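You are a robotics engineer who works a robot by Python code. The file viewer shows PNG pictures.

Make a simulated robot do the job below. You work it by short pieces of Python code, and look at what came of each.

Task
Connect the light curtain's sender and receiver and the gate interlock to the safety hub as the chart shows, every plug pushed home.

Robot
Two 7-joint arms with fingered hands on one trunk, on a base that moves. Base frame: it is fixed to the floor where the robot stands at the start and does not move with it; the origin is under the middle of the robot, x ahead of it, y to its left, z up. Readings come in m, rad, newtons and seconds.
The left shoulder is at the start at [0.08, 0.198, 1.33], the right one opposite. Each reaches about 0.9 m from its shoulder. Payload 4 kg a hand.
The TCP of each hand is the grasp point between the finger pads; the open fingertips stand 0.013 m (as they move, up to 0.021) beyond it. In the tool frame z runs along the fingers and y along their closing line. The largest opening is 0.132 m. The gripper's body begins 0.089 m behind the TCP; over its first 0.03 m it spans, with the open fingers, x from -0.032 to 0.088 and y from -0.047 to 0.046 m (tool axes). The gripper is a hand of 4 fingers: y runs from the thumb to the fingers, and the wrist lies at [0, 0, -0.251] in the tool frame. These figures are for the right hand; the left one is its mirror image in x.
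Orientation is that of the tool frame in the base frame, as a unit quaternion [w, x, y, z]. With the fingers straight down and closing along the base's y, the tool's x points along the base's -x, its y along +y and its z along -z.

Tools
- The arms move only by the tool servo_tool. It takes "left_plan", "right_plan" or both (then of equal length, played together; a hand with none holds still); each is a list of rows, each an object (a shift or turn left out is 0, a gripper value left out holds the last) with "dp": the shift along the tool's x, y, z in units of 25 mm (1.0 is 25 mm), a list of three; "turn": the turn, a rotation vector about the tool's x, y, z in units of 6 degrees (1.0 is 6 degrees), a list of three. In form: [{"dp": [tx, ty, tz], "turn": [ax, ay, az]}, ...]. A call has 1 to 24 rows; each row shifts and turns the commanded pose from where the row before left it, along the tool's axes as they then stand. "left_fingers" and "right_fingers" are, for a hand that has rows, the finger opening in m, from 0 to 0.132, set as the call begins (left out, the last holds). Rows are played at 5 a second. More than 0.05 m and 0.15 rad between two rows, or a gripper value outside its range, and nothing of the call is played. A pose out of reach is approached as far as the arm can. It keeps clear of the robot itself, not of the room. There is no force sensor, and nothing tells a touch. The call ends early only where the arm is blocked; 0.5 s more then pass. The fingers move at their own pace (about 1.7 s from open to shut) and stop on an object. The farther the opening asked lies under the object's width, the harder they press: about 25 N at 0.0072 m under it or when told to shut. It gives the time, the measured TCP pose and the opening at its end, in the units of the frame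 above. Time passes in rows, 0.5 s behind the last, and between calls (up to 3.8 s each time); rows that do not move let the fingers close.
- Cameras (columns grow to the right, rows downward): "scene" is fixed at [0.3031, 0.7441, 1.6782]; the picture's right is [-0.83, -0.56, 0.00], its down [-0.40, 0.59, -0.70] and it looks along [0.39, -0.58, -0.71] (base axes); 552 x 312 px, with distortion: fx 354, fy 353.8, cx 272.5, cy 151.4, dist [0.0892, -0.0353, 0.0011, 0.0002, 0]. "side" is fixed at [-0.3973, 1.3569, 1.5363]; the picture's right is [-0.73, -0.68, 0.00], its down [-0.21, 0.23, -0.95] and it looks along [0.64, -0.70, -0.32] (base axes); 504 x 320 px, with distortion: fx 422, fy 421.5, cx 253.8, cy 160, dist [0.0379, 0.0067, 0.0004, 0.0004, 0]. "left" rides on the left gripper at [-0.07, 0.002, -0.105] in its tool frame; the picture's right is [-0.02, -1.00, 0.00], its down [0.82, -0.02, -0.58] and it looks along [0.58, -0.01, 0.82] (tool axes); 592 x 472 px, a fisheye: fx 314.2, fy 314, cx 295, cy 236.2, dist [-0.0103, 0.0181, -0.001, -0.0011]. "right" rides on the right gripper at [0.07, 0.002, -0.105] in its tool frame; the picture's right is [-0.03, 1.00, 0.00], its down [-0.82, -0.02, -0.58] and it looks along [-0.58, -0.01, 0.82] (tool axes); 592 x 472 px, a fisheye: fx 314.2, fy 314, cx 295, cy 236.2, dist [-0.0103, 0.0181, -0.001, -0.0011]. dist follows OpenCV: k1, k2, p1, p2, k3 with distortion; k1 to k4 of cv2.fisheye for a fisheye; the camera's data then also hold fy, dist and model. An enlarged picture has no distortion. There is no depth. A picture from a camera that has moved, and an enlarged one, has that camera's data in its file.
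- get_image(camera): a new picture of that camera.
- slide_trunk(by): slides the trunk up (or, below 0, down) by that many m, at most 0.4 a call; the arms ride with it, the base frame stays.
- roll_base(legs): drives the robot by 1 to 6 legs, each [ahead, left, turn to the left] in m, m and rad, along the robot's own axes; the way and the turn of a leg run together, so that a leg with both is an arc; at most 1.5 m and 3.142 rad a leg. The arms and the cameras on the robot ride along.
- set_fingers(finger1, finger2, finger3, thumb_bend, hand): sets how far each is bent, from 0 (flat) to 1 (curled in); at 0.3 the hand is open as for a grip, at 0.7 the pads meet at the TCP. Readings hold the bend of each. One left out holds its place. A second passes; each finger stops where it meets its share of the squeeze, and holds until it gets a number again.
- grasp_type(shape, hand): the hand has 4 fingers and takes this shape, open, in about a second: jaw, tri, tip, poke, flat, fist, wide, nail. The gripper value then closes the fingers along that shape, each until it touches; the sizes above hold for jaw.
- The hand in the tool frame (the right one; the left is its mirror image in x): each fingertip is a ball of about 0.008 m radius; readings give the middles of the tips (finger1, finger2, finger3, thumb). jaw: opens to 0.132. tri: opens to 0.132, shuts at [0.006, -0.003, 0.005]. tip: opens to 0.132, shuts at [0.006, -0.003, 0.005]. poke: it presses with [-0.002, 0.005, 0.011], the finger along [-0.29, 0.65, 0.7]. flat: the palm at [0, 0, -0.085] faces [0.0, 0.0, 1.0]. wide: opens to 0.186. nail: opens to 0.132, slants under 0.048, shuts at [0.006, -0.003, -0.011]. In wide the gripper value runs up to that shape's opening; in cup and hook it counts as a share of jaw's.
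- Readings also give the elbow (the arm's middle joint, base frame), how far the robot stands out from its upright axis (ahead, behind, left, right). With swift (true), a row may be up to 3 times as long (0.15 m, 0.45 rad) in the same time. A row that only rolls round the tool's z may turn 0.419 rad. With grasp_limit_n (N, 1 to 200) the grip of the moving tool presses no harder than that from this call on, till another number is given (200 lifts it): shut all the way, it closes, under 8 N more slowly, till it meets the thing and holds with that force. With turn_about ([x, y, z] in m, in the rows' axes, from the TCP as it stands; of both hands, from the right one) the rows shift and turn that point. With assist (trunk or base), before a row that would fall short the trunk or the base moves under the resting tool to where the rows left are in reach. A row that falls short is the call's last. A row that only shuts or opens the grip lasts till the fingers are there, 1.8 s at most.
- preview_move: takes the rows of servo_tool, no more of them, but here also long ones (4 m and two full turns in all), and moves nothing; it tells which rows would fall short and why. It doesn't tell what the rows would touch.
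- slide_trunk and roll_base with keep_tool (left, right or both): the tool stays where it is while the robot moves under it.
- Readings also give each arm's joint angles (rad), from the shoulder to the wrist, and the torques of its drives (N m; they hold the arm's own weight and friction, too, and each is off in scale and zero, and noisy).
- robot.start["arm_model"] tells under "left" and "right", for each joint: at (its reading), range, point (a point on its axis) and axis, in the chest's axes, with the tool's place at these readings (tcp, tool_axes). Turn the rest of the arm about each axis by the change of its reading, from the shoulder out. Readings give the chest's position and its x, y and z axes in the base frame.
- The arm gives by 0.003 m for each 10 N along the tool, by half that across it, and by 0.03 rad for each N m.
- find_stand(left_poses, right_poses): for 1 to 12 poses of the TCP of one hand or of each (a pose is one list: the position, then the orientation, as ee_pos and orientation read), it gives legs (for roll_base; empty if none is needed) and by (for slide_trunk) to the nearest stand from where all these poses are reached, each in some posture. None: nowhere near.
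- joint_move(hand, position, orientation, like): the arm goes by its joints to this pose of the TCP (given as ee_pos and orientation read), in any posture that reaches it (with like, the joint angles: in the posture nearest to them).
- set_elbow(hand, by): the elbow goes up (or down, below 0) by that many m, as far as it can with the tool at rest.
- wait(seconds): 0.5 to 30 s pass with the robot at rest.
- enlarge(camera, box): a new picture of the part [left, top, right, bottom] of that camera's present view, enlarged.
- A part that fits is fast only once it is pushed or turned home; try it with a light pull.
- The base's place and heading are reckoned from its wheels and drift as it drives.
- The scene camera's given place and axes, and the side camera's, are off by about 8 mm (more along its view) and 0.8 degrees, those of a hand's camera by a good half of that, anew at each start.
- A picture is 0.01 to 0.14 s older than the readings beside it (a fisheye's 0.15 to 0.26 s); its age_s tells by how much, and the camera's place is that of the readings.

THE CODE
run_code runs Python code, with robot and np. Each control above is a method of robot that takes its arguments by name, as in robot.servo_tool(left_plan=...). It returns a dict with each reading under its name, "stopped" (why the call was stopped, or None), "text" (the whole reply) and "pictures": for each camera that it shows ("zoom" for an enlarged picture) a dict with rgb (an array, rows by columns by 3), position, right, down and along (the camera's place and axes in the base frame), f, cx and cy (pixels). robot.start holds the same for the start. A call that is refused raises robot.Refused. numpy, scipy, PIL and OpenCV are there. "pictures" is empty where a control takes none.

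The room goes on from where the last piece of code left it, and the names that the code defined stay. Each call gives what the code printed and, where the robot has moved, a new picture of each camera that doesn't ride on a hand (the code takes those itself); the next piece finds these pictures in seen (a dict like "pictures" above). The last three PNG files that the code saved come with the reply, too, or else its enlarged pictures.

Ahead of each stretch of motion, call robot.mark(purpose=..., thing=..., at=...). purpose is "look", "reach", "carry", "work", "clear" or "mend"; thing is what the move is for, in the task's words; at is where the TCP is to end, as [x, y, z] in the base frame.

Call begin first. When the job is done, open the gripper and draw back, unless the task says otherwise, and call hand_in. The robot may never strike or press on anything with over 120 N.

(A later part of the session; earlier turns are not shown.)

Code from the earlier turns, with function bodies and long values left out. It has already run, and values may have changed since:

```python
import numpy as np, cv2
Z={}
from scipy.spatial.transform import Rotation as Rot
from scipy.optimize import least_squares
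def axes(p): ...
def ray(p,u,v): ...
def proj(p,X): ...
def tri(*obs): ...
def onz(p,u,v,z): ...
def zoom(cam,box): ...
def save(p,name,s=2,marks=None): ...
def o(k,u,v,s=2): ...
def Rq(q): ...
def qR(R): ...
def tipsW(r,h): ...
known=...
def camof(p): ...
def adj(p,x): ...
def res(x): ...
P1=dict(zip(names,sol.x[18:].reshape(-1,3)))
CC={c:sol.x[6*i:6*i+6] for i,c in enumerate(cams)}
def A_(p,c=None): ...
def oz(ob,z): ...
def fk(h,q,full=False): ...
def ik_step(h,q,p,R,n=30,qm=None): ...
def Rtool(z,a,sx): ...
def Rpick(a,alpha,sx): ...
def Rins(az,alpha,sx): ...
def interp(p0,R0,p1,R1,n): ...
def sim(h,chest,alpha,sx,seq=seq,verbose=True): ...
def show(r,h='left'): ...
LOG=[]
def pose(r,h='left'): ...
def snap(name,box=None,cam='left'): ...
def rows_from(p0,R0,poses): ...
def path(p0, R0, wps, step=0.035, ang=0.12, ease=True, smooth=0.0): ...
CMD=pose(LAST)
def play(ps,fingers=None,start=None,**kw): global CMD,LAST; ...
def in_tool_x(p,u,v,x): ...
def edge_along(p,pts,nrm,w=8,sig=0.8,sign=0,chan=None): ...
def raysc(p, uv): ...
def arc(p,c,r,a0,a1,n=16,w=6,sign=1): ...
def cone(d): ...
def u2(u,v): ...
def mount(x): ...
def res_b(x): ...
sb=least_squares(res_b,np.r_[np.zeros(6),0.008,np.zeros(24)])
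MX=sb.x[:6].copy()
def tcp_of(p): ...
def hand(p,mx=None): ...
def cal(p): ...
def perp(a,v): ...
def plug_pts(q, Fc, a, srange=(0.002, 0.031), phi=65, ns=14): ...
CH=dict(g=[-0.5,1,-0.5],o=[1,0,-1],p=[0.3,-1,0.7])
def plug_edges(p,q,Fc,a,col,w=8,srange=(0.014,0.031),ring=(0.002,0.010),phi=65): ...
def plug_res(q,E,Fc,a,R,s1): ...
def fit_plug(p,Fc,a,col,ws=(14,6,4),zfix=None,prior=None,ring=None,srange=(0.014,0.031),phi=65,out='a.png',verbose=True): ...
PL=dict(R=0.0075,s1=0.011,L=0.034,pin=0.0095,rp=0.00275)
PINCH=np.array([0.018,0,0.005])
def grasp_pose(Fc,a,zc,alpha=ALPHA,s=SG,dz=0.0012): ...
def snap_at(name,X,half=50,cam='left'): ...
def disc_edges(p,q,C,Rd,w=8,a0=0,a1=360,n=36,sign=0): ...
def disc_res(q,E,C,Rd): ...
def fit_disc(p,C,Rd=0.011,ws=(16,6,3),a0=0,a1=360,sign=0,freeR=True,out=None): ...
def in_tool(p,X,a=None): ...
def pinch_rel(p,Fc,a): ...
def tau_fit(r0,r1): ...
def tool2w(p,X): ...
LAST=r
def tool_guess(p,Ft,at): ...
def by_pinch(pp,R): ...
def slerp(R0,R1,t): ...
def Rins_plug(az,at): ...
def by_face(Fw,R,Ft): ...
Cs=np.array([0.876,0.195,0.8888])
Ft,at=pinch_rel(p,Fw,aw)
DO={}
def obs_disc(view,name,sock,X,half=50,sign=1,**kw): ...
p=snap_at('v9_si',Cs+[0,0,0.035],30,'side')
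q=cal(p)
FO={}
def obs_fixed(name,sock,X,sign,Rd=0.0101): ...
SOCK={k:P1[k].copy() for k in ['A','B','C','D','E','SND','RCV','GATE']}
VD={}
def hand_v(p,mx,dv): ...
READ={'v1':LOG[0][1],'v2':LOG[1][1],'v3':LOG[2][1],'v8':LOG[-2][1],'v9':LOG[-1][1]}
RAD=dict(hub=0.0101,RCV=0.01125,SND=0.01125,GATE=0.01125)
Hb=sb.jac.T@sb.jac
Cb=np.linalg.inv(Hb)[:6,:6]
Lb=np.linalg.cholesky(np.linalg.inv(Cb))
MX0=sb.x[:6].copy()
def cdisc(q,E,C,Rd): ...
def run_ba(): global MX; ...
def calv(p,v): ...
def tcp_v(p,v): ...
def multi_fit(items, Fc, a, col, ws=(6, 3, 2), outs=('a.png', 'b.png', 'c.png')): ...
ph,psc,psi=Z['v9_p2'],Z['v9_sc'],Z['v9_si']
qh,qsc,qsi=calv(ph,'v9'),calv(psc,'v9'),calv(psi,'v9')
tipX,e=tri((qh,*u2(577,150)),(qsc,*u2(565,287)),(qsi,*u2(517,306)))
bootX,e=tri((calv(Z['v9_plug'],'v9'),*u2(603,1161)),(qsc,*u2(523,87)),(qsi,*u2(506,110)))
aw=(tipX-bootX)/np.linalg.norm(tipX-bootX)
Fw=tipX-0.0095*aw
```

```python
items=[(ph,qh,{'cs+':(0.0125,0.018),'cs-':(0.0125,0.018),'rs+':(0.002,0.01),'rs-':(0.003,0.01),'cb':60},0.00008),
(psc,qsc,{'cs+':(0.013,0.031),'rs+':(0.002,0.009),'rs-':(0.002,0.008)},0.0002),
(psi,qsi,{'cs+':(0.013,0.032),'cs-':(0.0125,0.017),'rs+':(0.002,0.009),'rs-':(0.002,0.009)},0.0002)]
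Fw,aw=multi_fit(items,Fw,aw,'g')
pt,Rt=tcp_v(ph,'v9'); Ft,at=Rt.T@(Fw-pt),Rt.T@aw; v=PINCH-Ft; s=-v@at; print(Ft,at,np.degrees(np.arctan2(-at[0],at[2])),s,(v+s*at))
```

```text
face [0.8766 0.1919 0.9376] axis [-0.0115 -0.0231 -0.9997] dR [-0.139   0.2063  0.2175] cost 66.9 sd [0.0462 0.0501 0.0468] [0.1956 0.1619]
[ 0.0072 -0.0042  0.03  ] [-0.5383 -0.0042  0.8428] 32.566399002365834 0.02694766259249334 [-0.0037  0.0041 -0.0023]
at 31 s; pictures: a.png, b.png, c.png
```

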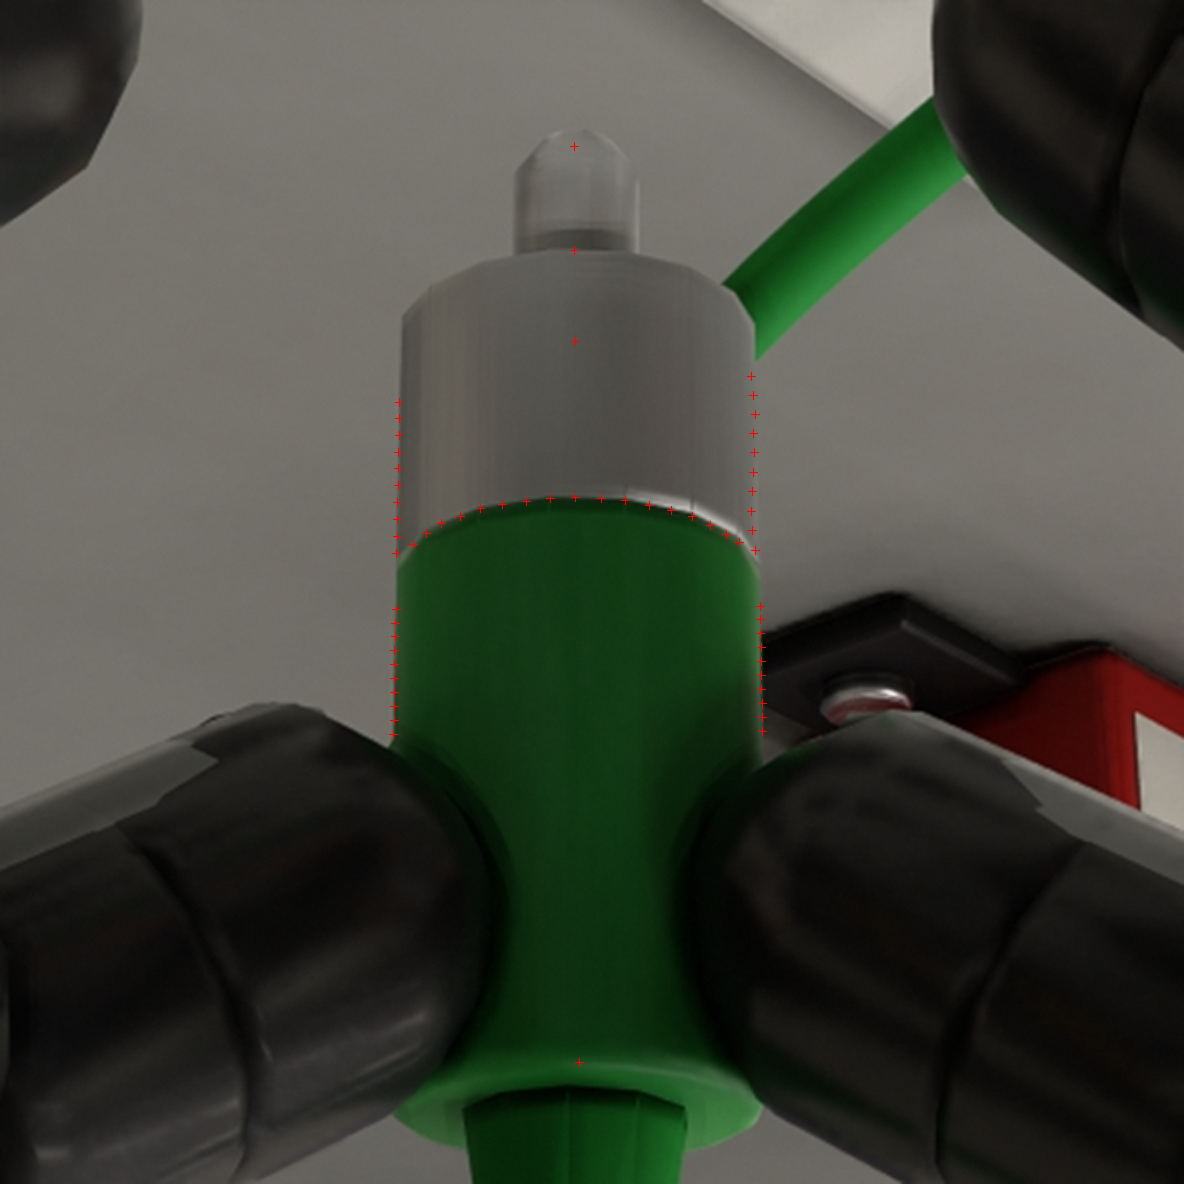

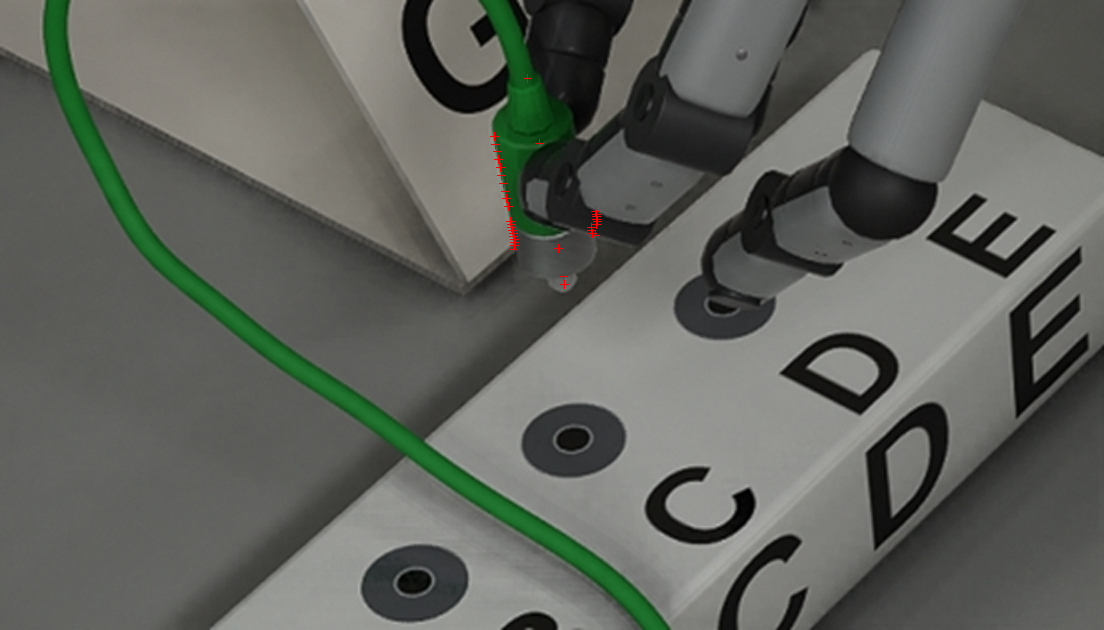

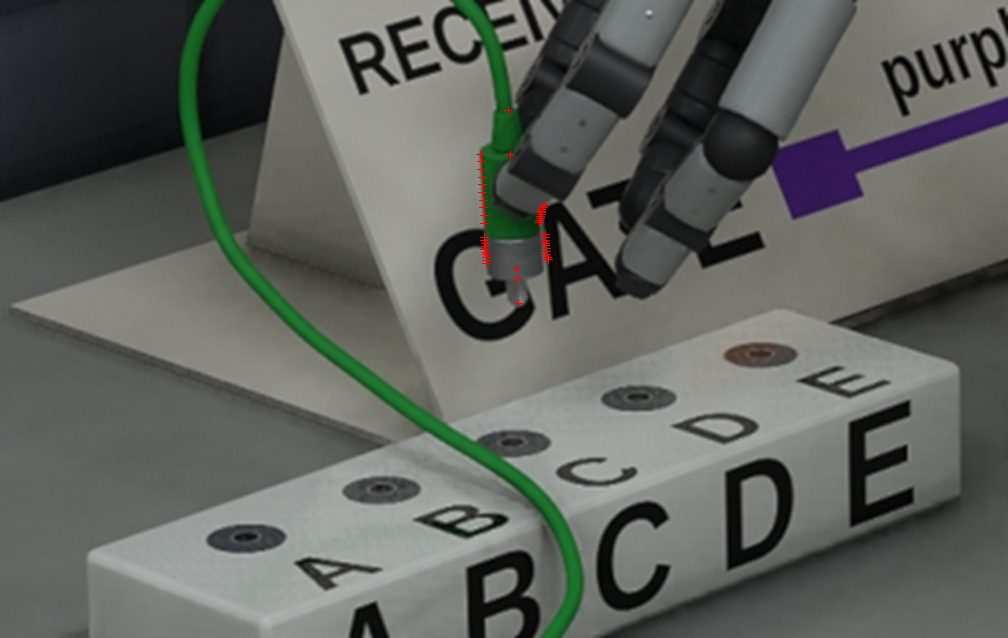

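```python
def corrected(Fw,aw,Fgoal,pt_true,gain=1.0):
    ax=np.cross(aw,[0,0,-1.]); s=np.linalg.norm(ax)
    Rcor=Rot.from_rotvec(gain*ax/max(s,1e-12)*np.arcsin(s)).as_matrix()
    pnew=np.array(Fgoal)+Rcor@(pt_true-Fw)
    return CMD[0]+(pnew-pt_true),Rcor@CMD[1]
Fw9=Fw+np.array([0.0001,0.0002,0])
goal=corrected(Fw9,aw,SOCK['C']+[0,0,0.0125],pt)
mid=(goal[0]+[0,0,0.012],goal[1])
ps=path(*CMD,[mid,goal],step=0.011,ang=0.05)
r=play(ps); print(r['left_bend'],r['left_fingertips'])
def view_fix(v,socks,half=50):
    # pose of this hand view from known sockets
    obs=[]
    for s,kw in socks.items():
        p=snap_at(f'{v}_{s}',SOCK[s],half); q=hand(p); Rd=RAD['hub' if s in 'ABCDE' else s]
        C,_,E=fit_disc(p,SOCK[s],Rd,ws=(20,8,3),sign=1 if s in 'ABCDE' else -1,**kw); obs.append((p,E,s,Rd)); DO[(v,s)]=(p,E)
    READ[v]=LAST; pr,Rr=pose(LAST); pt,Rt=tcp_of(obs[0][0])
    def rs(x):
        r=list(x[:3]/0.0007)+list((x[:3]-(pr-pt))/0.0007)+list(x[3:]/0.001)
        for p,E,s,Rd in obs: r+=list(disc_res(hand_v(p,MX,x),E,SOCK[s],Rd)/0.0001)
        return np.array(r)
    s=least_squares(rs,np.zeros(6),x_scale=1e-3,loss='soft_l1'); VD[v]=s.x; print('view',v,s.x[:3]*1e3,np.degrees(s.x[3:]),'cost',round(s.cost,1))
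view_fix('v10',{'E':{}})
ph=snap_at('v10_p',SOCK['C']+[0,0,0.018],55); qh=calv(ph,'v10'); pt,Rt=tcp_v(ph,'v10'); Fw,aw=pt+Rt@Ft,Rt@at; print(Fw-SOCK['C'],aw)
save(ph,'a.png',marks=np.vstack([plug_pts(qh,Fw,aw)['marks'],proj(qh,SOCK['C'])]))
psc=snap_at('v10_sc',SOCK['C']+[0,0,0.02],30,'scene'); qsc=cal(psc); save(psc,'b.png',marks=proj(qsc,[Fw+0.0095*aw,SOCK['C']]))
psi=snap_at('v10_si',SOCK['C']+[0,0,0.02],25,'side'); qsi=cal(psi); save(psi,'c.png',marks=proj(qsi,[Fw+0.0095*aw,SOCK['C']]))
```

```text
t 32.4 stopped None pos [0.8619 0.1775 0.9242] err mm [ 1.2 -1.1  2.2] rot err deg [ 0.12 -0.22 -0.22] w 0.0263
   q [-0.26, -0.045, 0.824, 1.131, 0.143, -1.937, 0.016] tau [0.67, 16.36, 11.08, 7.56, -0.45, -0.01, -0.15] chest [0.2633, -0.0029, 1.3318]
[0.62, 0.71, 0.66, 0.62] [[-0.0179, 0.0202, 0.0047], [0.0182, 0.0068, 0.0035], [0.0178, -0.0157, 0.0049], [-0.0179, -0.021, 0.0053]]
disc [0.8771 0.106  0.8905] R mm 10.074 rms mm 0.041
view v10 [-0.6385 -1.1729 -0.6214] [ 0.0043  0.0165 -0.0088] cost 4.5
[-0.0012 -0.0005  0.0124] [ 0.0021  0.0041 -1.    ]
at 32 s; pictures: scene, side, a.png, b.png, c.png
```

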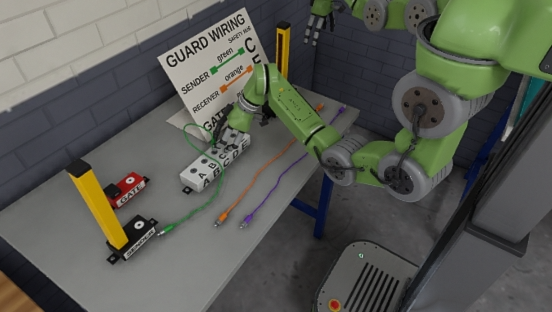

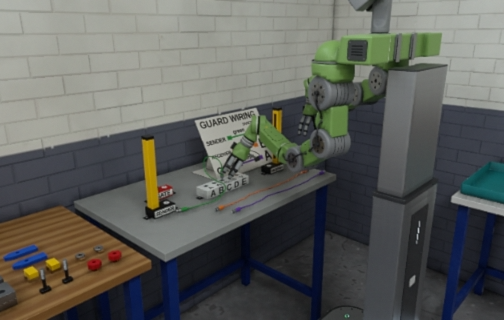

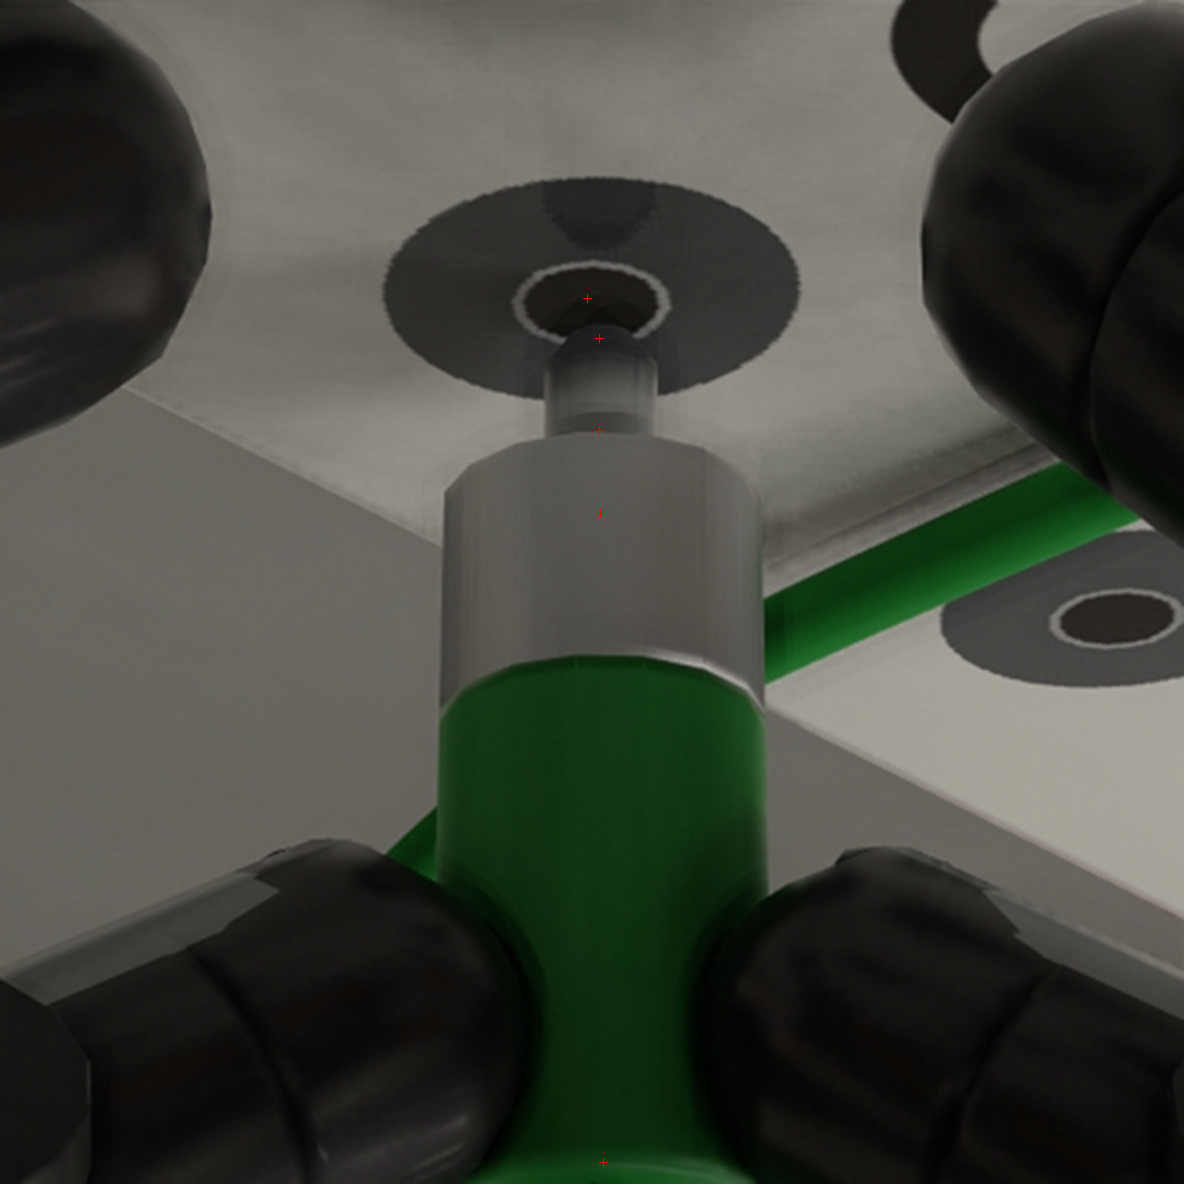

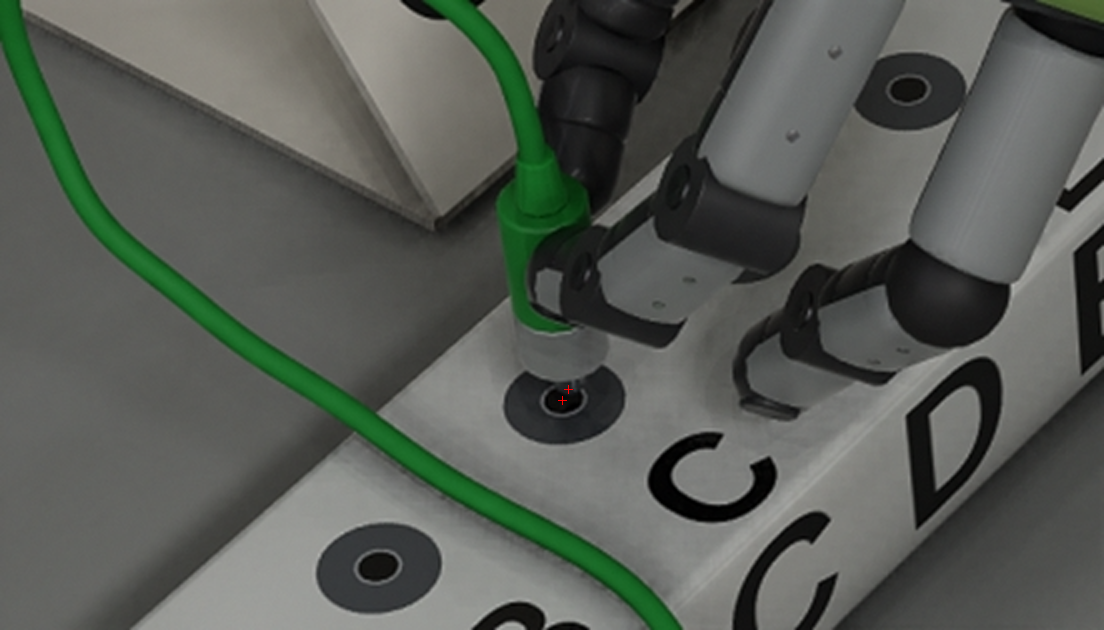

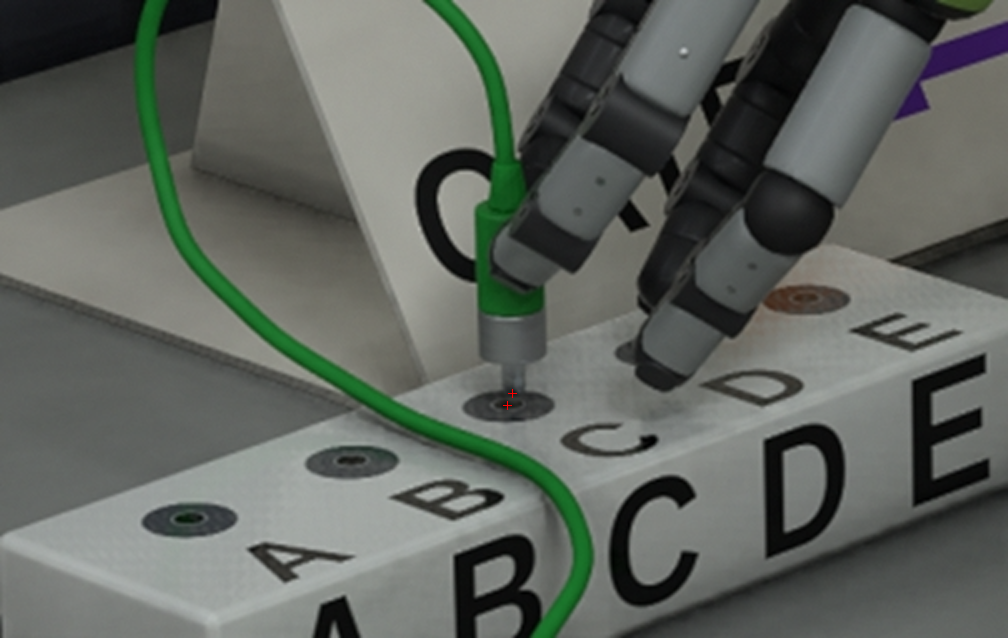

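```python
robot.mark(purpose='work',thing='green plug into hub socket C',at=(CMD[0]+[0.001,0,-0.012]).tolist())
c0,Rr=CMD; d=np.array([0.0012,0.00045,0])
ps=[(c0+d+[0,0,-0.0005],Rr),(c0+d+[0,0,-0.002],Rr),(c0+d+[0,0,-0.004],Rr),(c0+d+[0,0,-0.006],Rr),(c0+d+[0,0,-0.0075],Rr)]
r=play(ps); print(r['left_bend'],r['left_fingertips'])
def look3(v,s,dz=0.016):
    ph=snap_at(v+'_p',SOCK[s]+[0,0,dz],55); save(ph,'a.png')
    psc=snap_at(v+'_sc',SOCK[s]+[0,0,0.02],30,'scene'); save(psc,'b.png')
    psi=snap_at(v+'_si',SOCK[s]+[0,0,0.02],25,'side'); save(psi,'c.png')
look3('v11','C')
```

```text
t 33.7 stopped None pos [0.8628 0.1774 0.9186] err mm [ 0.9 -1.7  4.1] rot err deg [ 0.38 -0.27 -0.13] w 0.0263
   q [-0.258, -0.037, 0.808, 1.121, 0.129, -1.913, 0.01] tau [0.2, 15.21, 9.15, 5.56, -0.11, 0.17, -0.13] chest [0.2653, -0.0027, 1.3315]
[0.62, 0.71, 0.66, 0.62] [[-0.0179, 0.0202, 0.0047], [0.0182, 0.0068, 0.0035], [0.0182, -0.0146, 0.0048], [-0.0179, -0.021, 0.0053]]
at 34 s; pictures: scene, side, a.png, b.png, c.png
```

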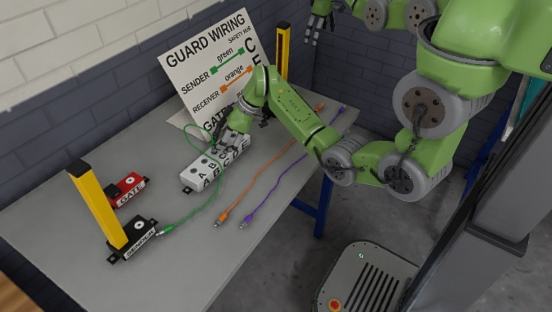

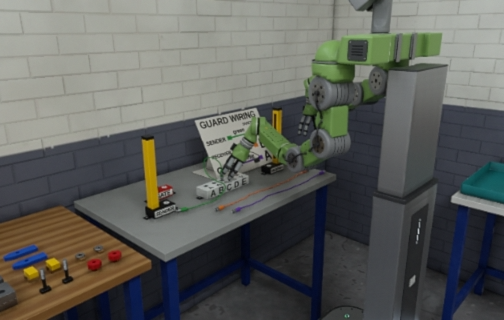

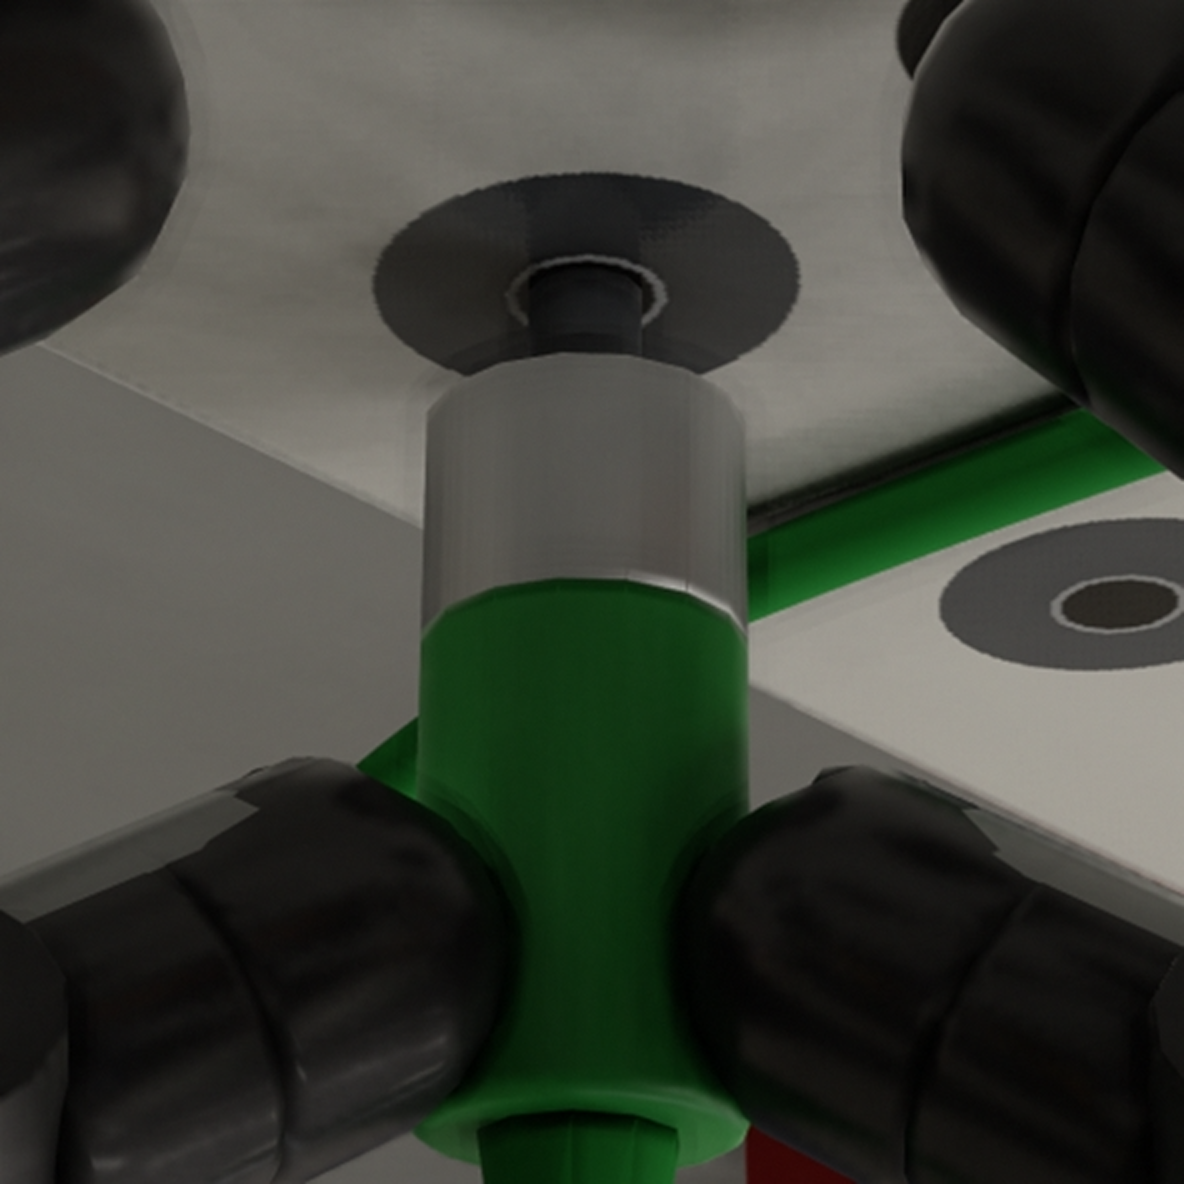

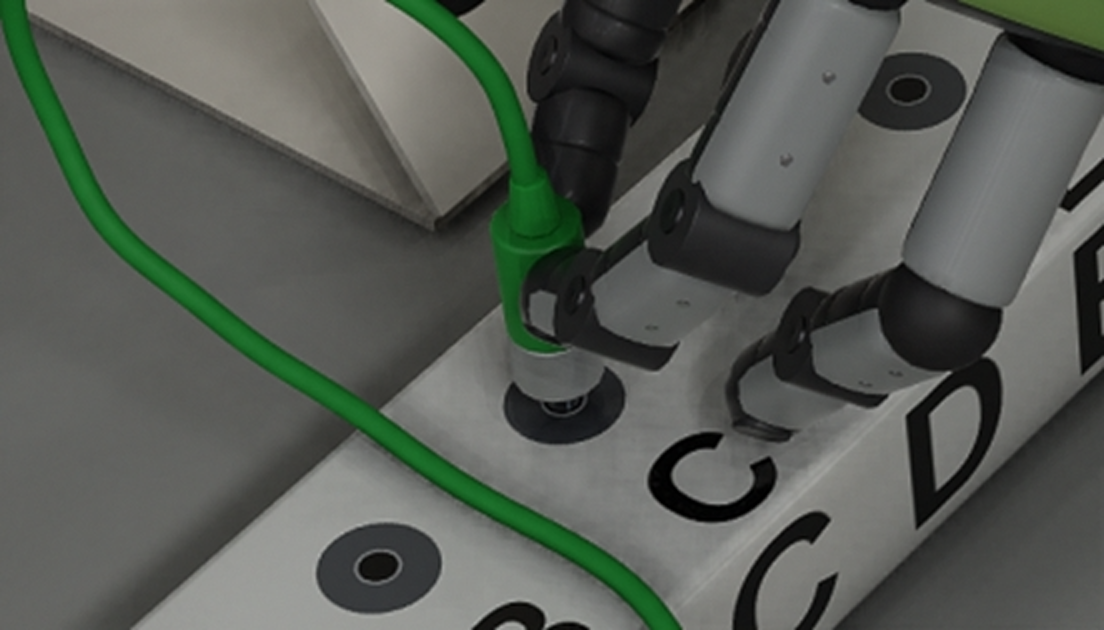

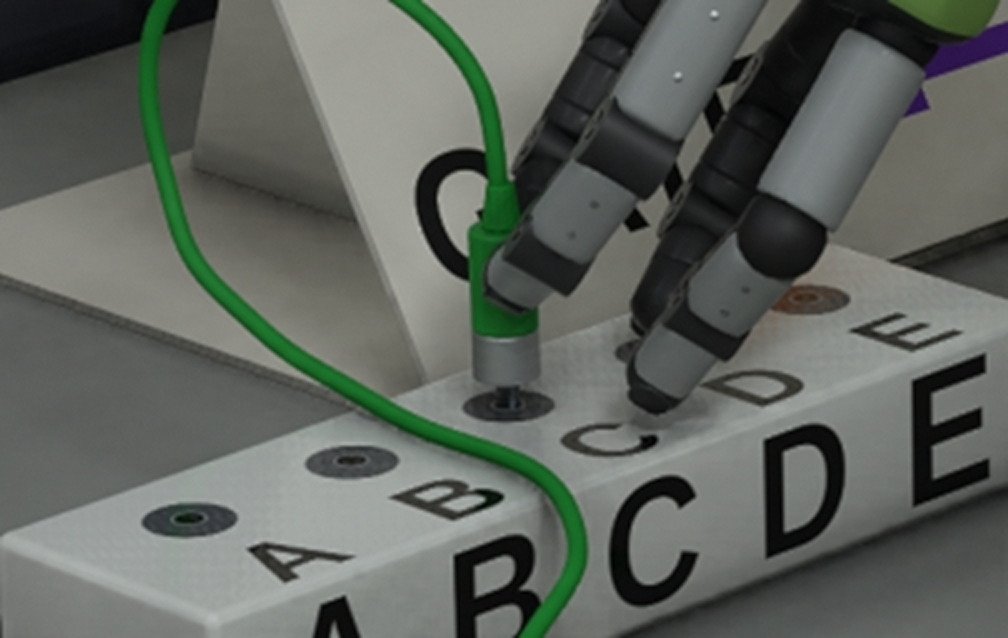

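```python
def force(r,r0):
    q=np.array(r['left_joint angles']); pe,Re,pts,axs=fk('left',q,True); X=pe+Re@PINCH
    J=np.cross(axs,X-pts); dt=np.array(r['left_joint torques'])-np.array(r0['left_joint torques']); w=1/np.array([.4,.5,.5,.35,.08,.08,.06])
    return -np.linalg.lstsq(J*w[:,None],dt*w,rcond=None)[0]
R_free=LOG[-2][1]; print('F before',force(LAST,R_free))
c0,Rr=CMD
ps=[(c0+[0,0,-z],Rr) for z in (0.002,0.004,0.006,0.008)]
r=play(ps); print(r['left_bend'],r['left_fingertips'],'F',force(r,R_free))
look3('v12','C')
```

```text
F before [-1.6016 -0.4211  4.1489]
t 35.0 stopped None pos [0.8647 0.1778 0.9136] err mm [ 2.8 -1.3  7.1] rot err deg [ 0.46 -0.74 -0.16] w 0.0265
   q [-0.258, -0.031, 0.796, 1.114, 0.113, -1.888, 0.005] tau [0.37, 9.55, 5.83, 3.08, 0.69, 0.31, -0.07] chest [0.261, -0.0039, 1.3323]
[0.62, 0.71, 0.66, 0.62] [[-0.0179, 0.0202, 0.0047], [0.0182, 0.0068, 0.0035], [0.0182, -0.0146, 0.0048], [-0.0179, -0.021, 0.0053]] F [-2.7903 -1.1057 12.1707]
at 35 s; pictures: scene, side, a.png, b.png, c.png
```

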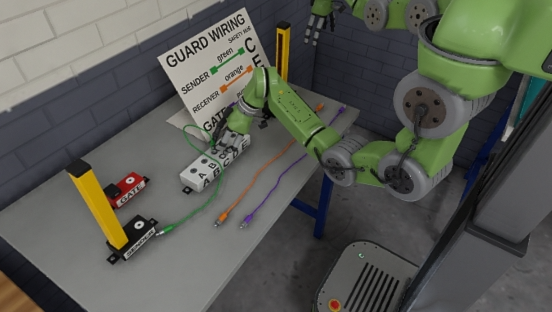

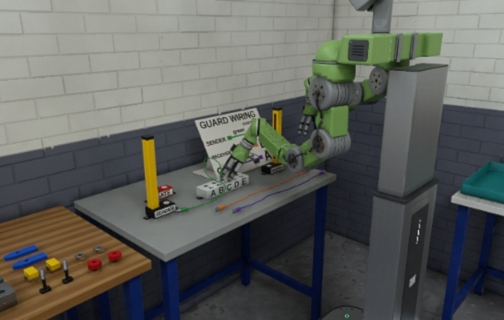

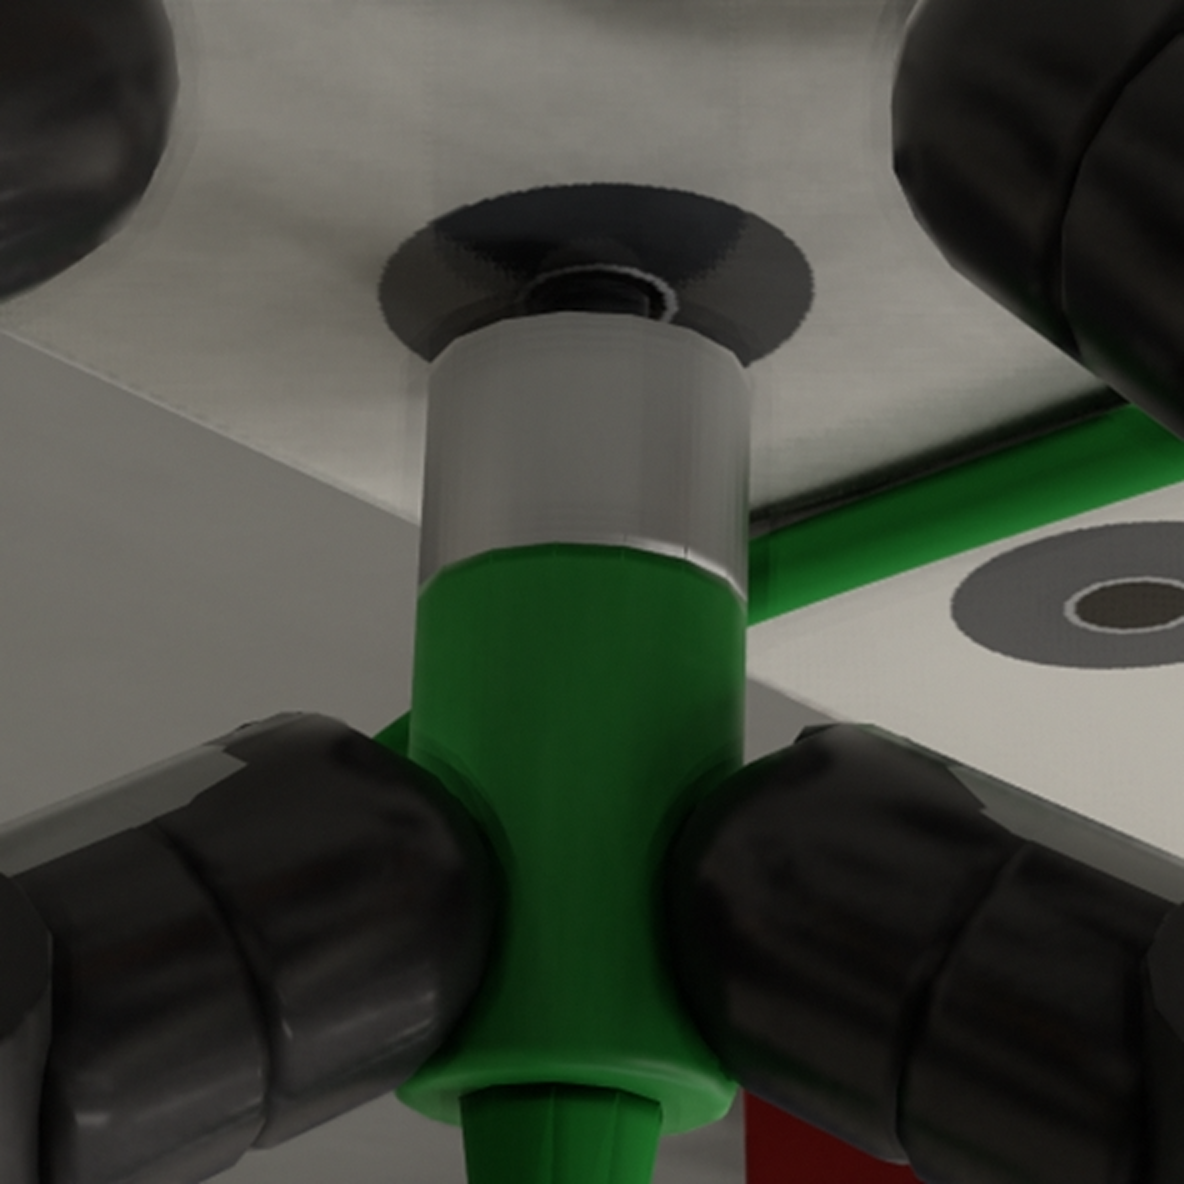

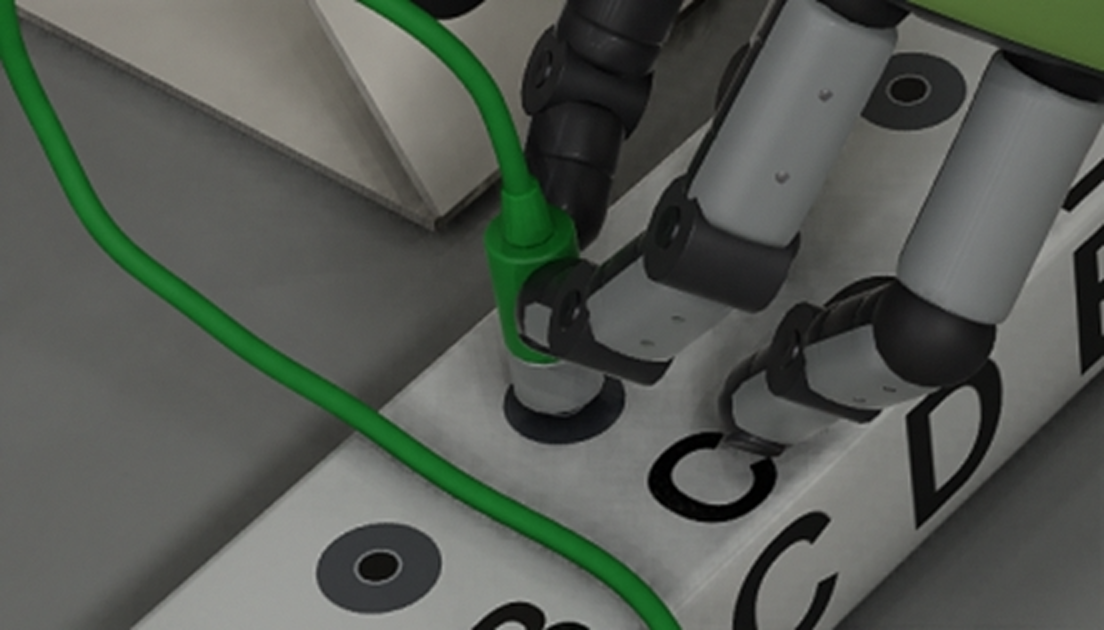

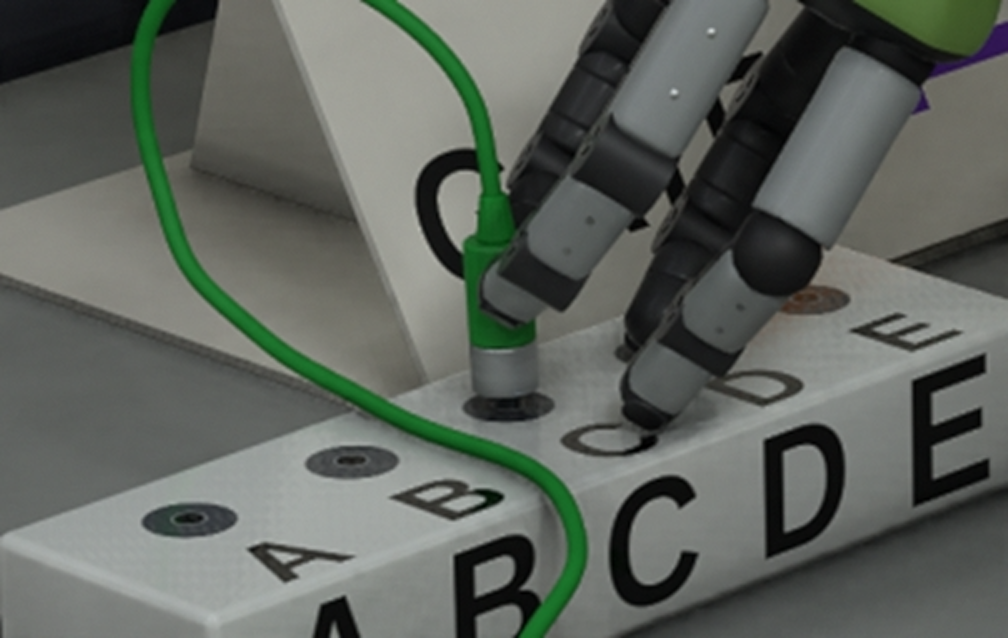

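```python
c0,Rr=CMD
ps=[(c0+[x,0,-z],Rr) for x,z in ((-0.0012,0.0),(-0.002,0.001),(-0.0023,0.0025),(-0.0026,0.004))]
r=play(ps); print(r['left_bend'],r['left_fingertips'],'F',force(r,R_free))
look3('v13','C')
```

```text
t 36.3 stopped None pos [0.8609 0.1767 0.9156] err mm [ 1.6 -2.4 13.1] rot err deg [ 0.44 -0.99 -0.22] w 0.0267
   q [-0.26, -0.044, 0.799, 1.124, 0.11, -1.887, 0.007] tau [0.34, 4.68, 3.15, 0.0, 1.63, -0.08, -0.07] chest [0.2607, -0.0038, 1.3323]
[0.62, 0.71, 0.66, 0.63] [[-0.0181, 0.0216, 0.0053], [0.0182, 0.0068, 0.0035], [0.0182, -0.0146, 0.0048], [-0.0181, -0.0204, 0.0045]] F [ 0.1843 -0.7203 18.3097]
at 36 s; pictures: scene, side, a.png, b.png, c.png
```

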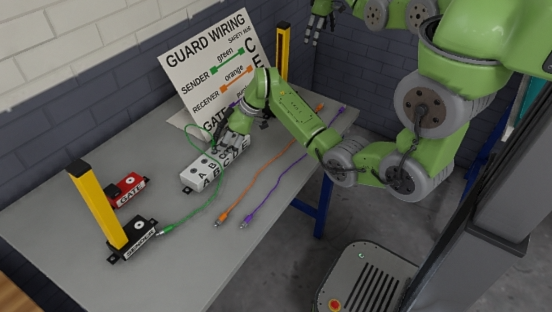

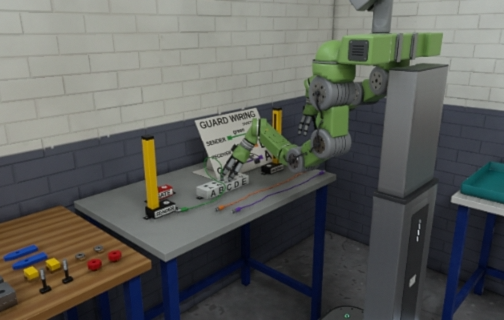

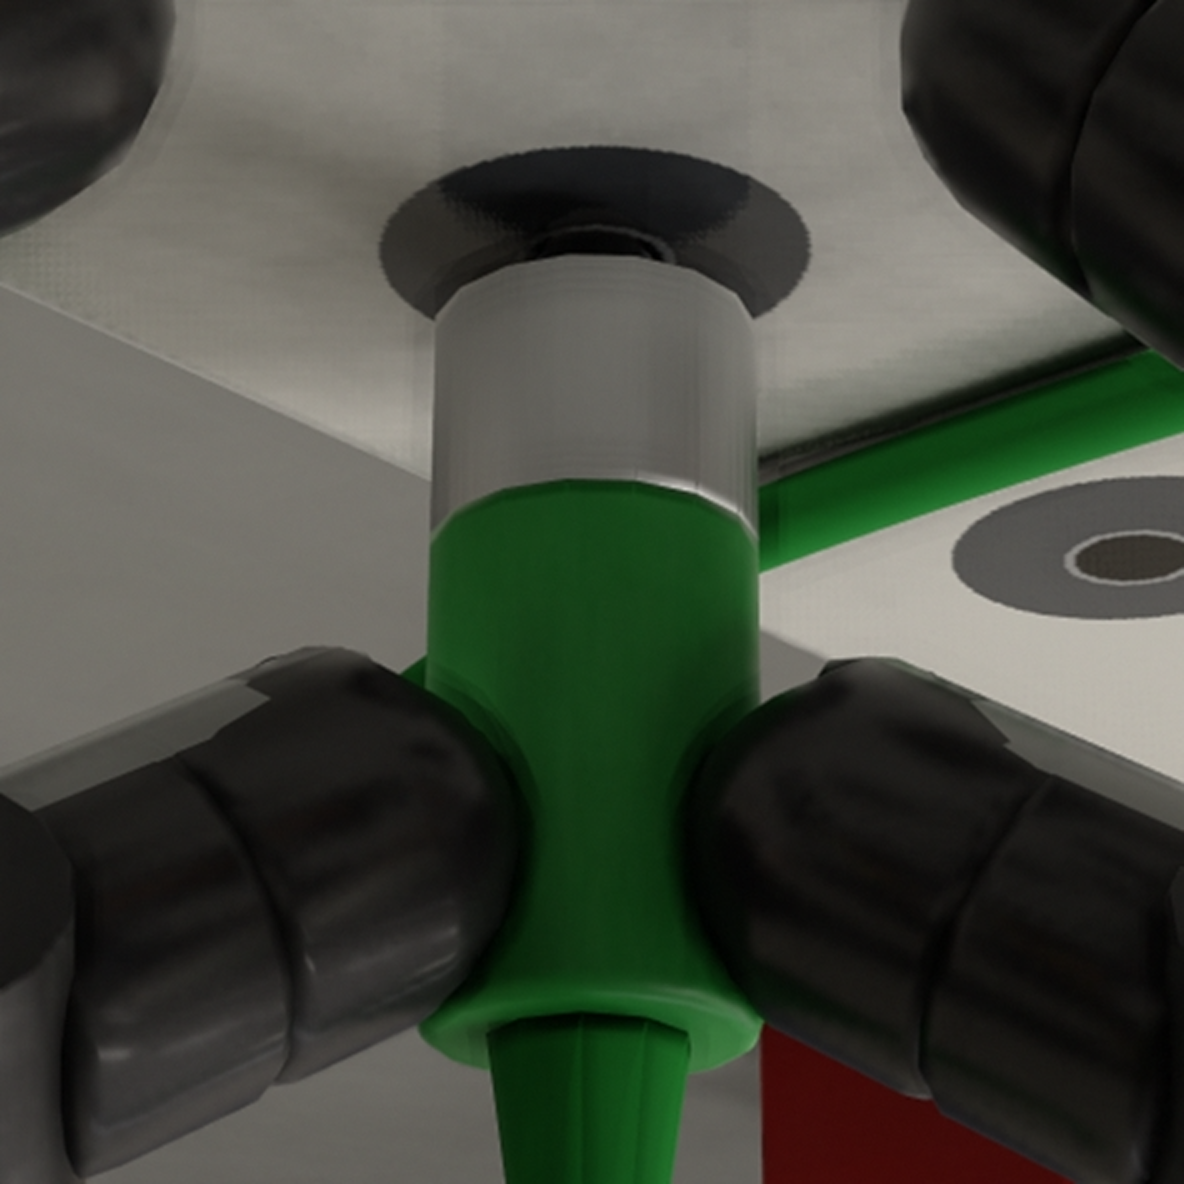

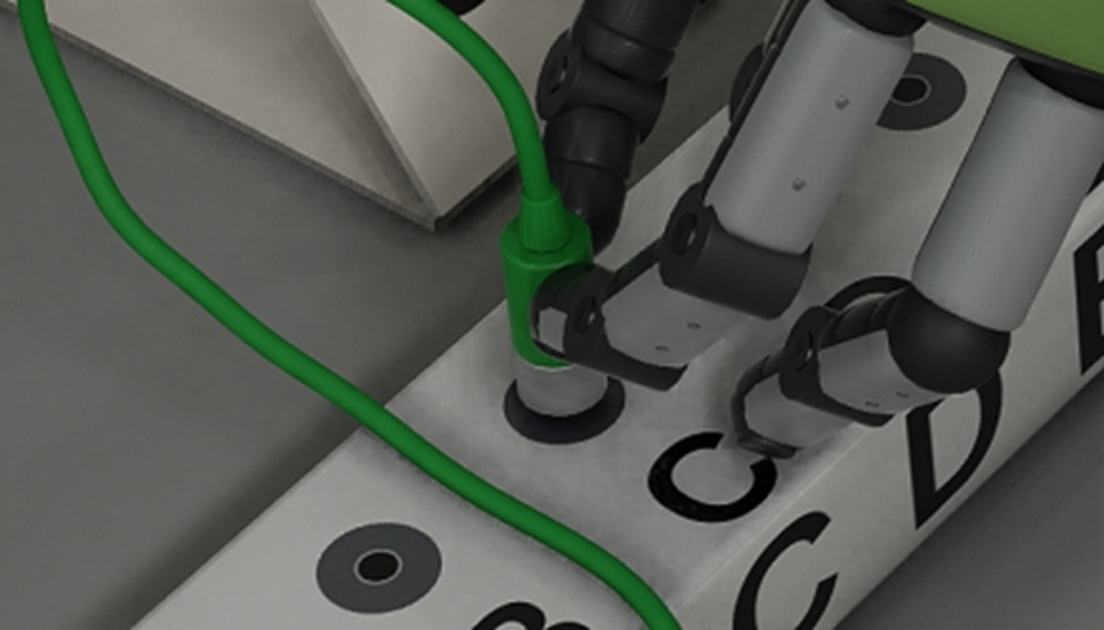

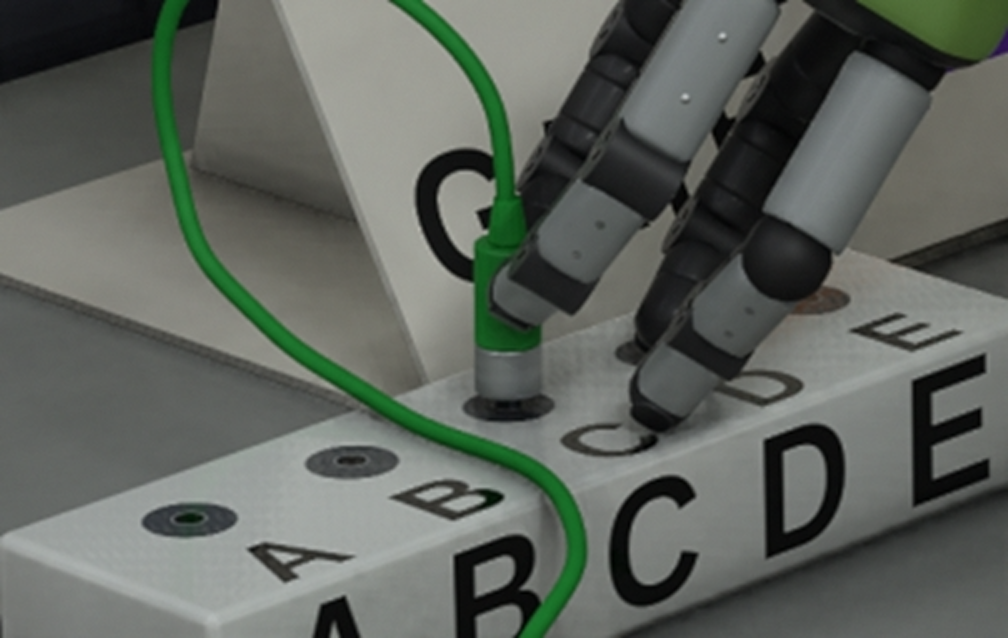

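```python
print(LAST['left_fingertips'])
ph=Z['v13_p']; qh=hand(ph)
C,Rd,E=fit_disc(ph,SOCK['C'],0.010,ws=(30,10,3),a0=135,a1=315,sign=1,freeR=False)
pt,Rt=tcp_of(ph); pt=pt-(C-SOCK['C']); print('tcp',pt,tcp_of(ph)[0],pose(LAST)[0])
T=pt+np.array(LAST['left_fingertips'])@Rt.T; print(T,T[:,2]-0.8905)
p=snap_at('v13_si2',SOCK['C']+[-0.02,-0.015,0.01],14,'side'); q=cal(p); G0=T.copy(); G0[:,2]=0.8905
save(p,'a.png',marks=proj(q,np.vstack([T,G0[[0,3]]])))
p=snap('v13_full'); save(p,'b.png')
for r_ in (LOG[-3][1],LOG[-2][1],LOG[-1][1]):
    q=np.array(r_['left_joint angles']); pe,Re,pts,axs=fk('left',q,True); dt=np.array(r_['left_joint torques'])-np.array(R_free['left_joint torques']); w=1/np.array([.4,.5,.5,.35,.08,.08,.06])
    Xp=pe+Re@Ft; Xn=pe+Re@np.array([-0.018,0,0.005])
    J=np.c_[np.cross(axs,Xp-pts),np.cross(axs,Xn-pts)[:,2]]
    print(dt,-np.linalg.lstsq(J*w[:,None],dt*w,rcond=None)[0],np.sqrt(np.diag(np.linalg.inv((J*w[:,None]).T@(J*w[:,None])))))
```

```text
[[-0.0181, 0.0216, 0.0053], [0.0182, 0.0068, 0.0035], [0.0182, -0.0146, 0.0048], [-0.0181, -0.0204, 0.0045]]
disc [0.8751 0.1966 0.8893] R mm 10.0 rms mm 0.017
tcp [0.8626 0.178  0.9144] [0.8623 0.1783 0.9132] [0.8609 0.1767 0.9156]
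[[0.8694 0.154  0.9002]
 [0.8795 0.1853 0.9216]
 [0.8649 0.201  0.9204]
 [0.8394 0.1835 0.9005]] [0.0097 0.0311 0.0299 0.01  ]
[-0.47 -1.15 -1.93 -2.    0.34  0.18  0.02] [-0.8661  0.5008 -7.6544 12.3315] [0.7633 0.7264 7.1167 7.3938]
[-0.3  -6.81 -5.25 -4.48  1.14  0.32  0.08] [-1.6025  0.405  -8.1606 21.2836] [0.7631 0.7215 7.0296 7.3043]
[ -0.33 -11.68  -7.93  -7.56   2.08  -0.07   0.08] [ 1.1128  0.6436 -1.8658 21.026 ] [0.7658 0.7251 7.0424 7.3177]
at 36 s; pictures: a.png, b.png
```

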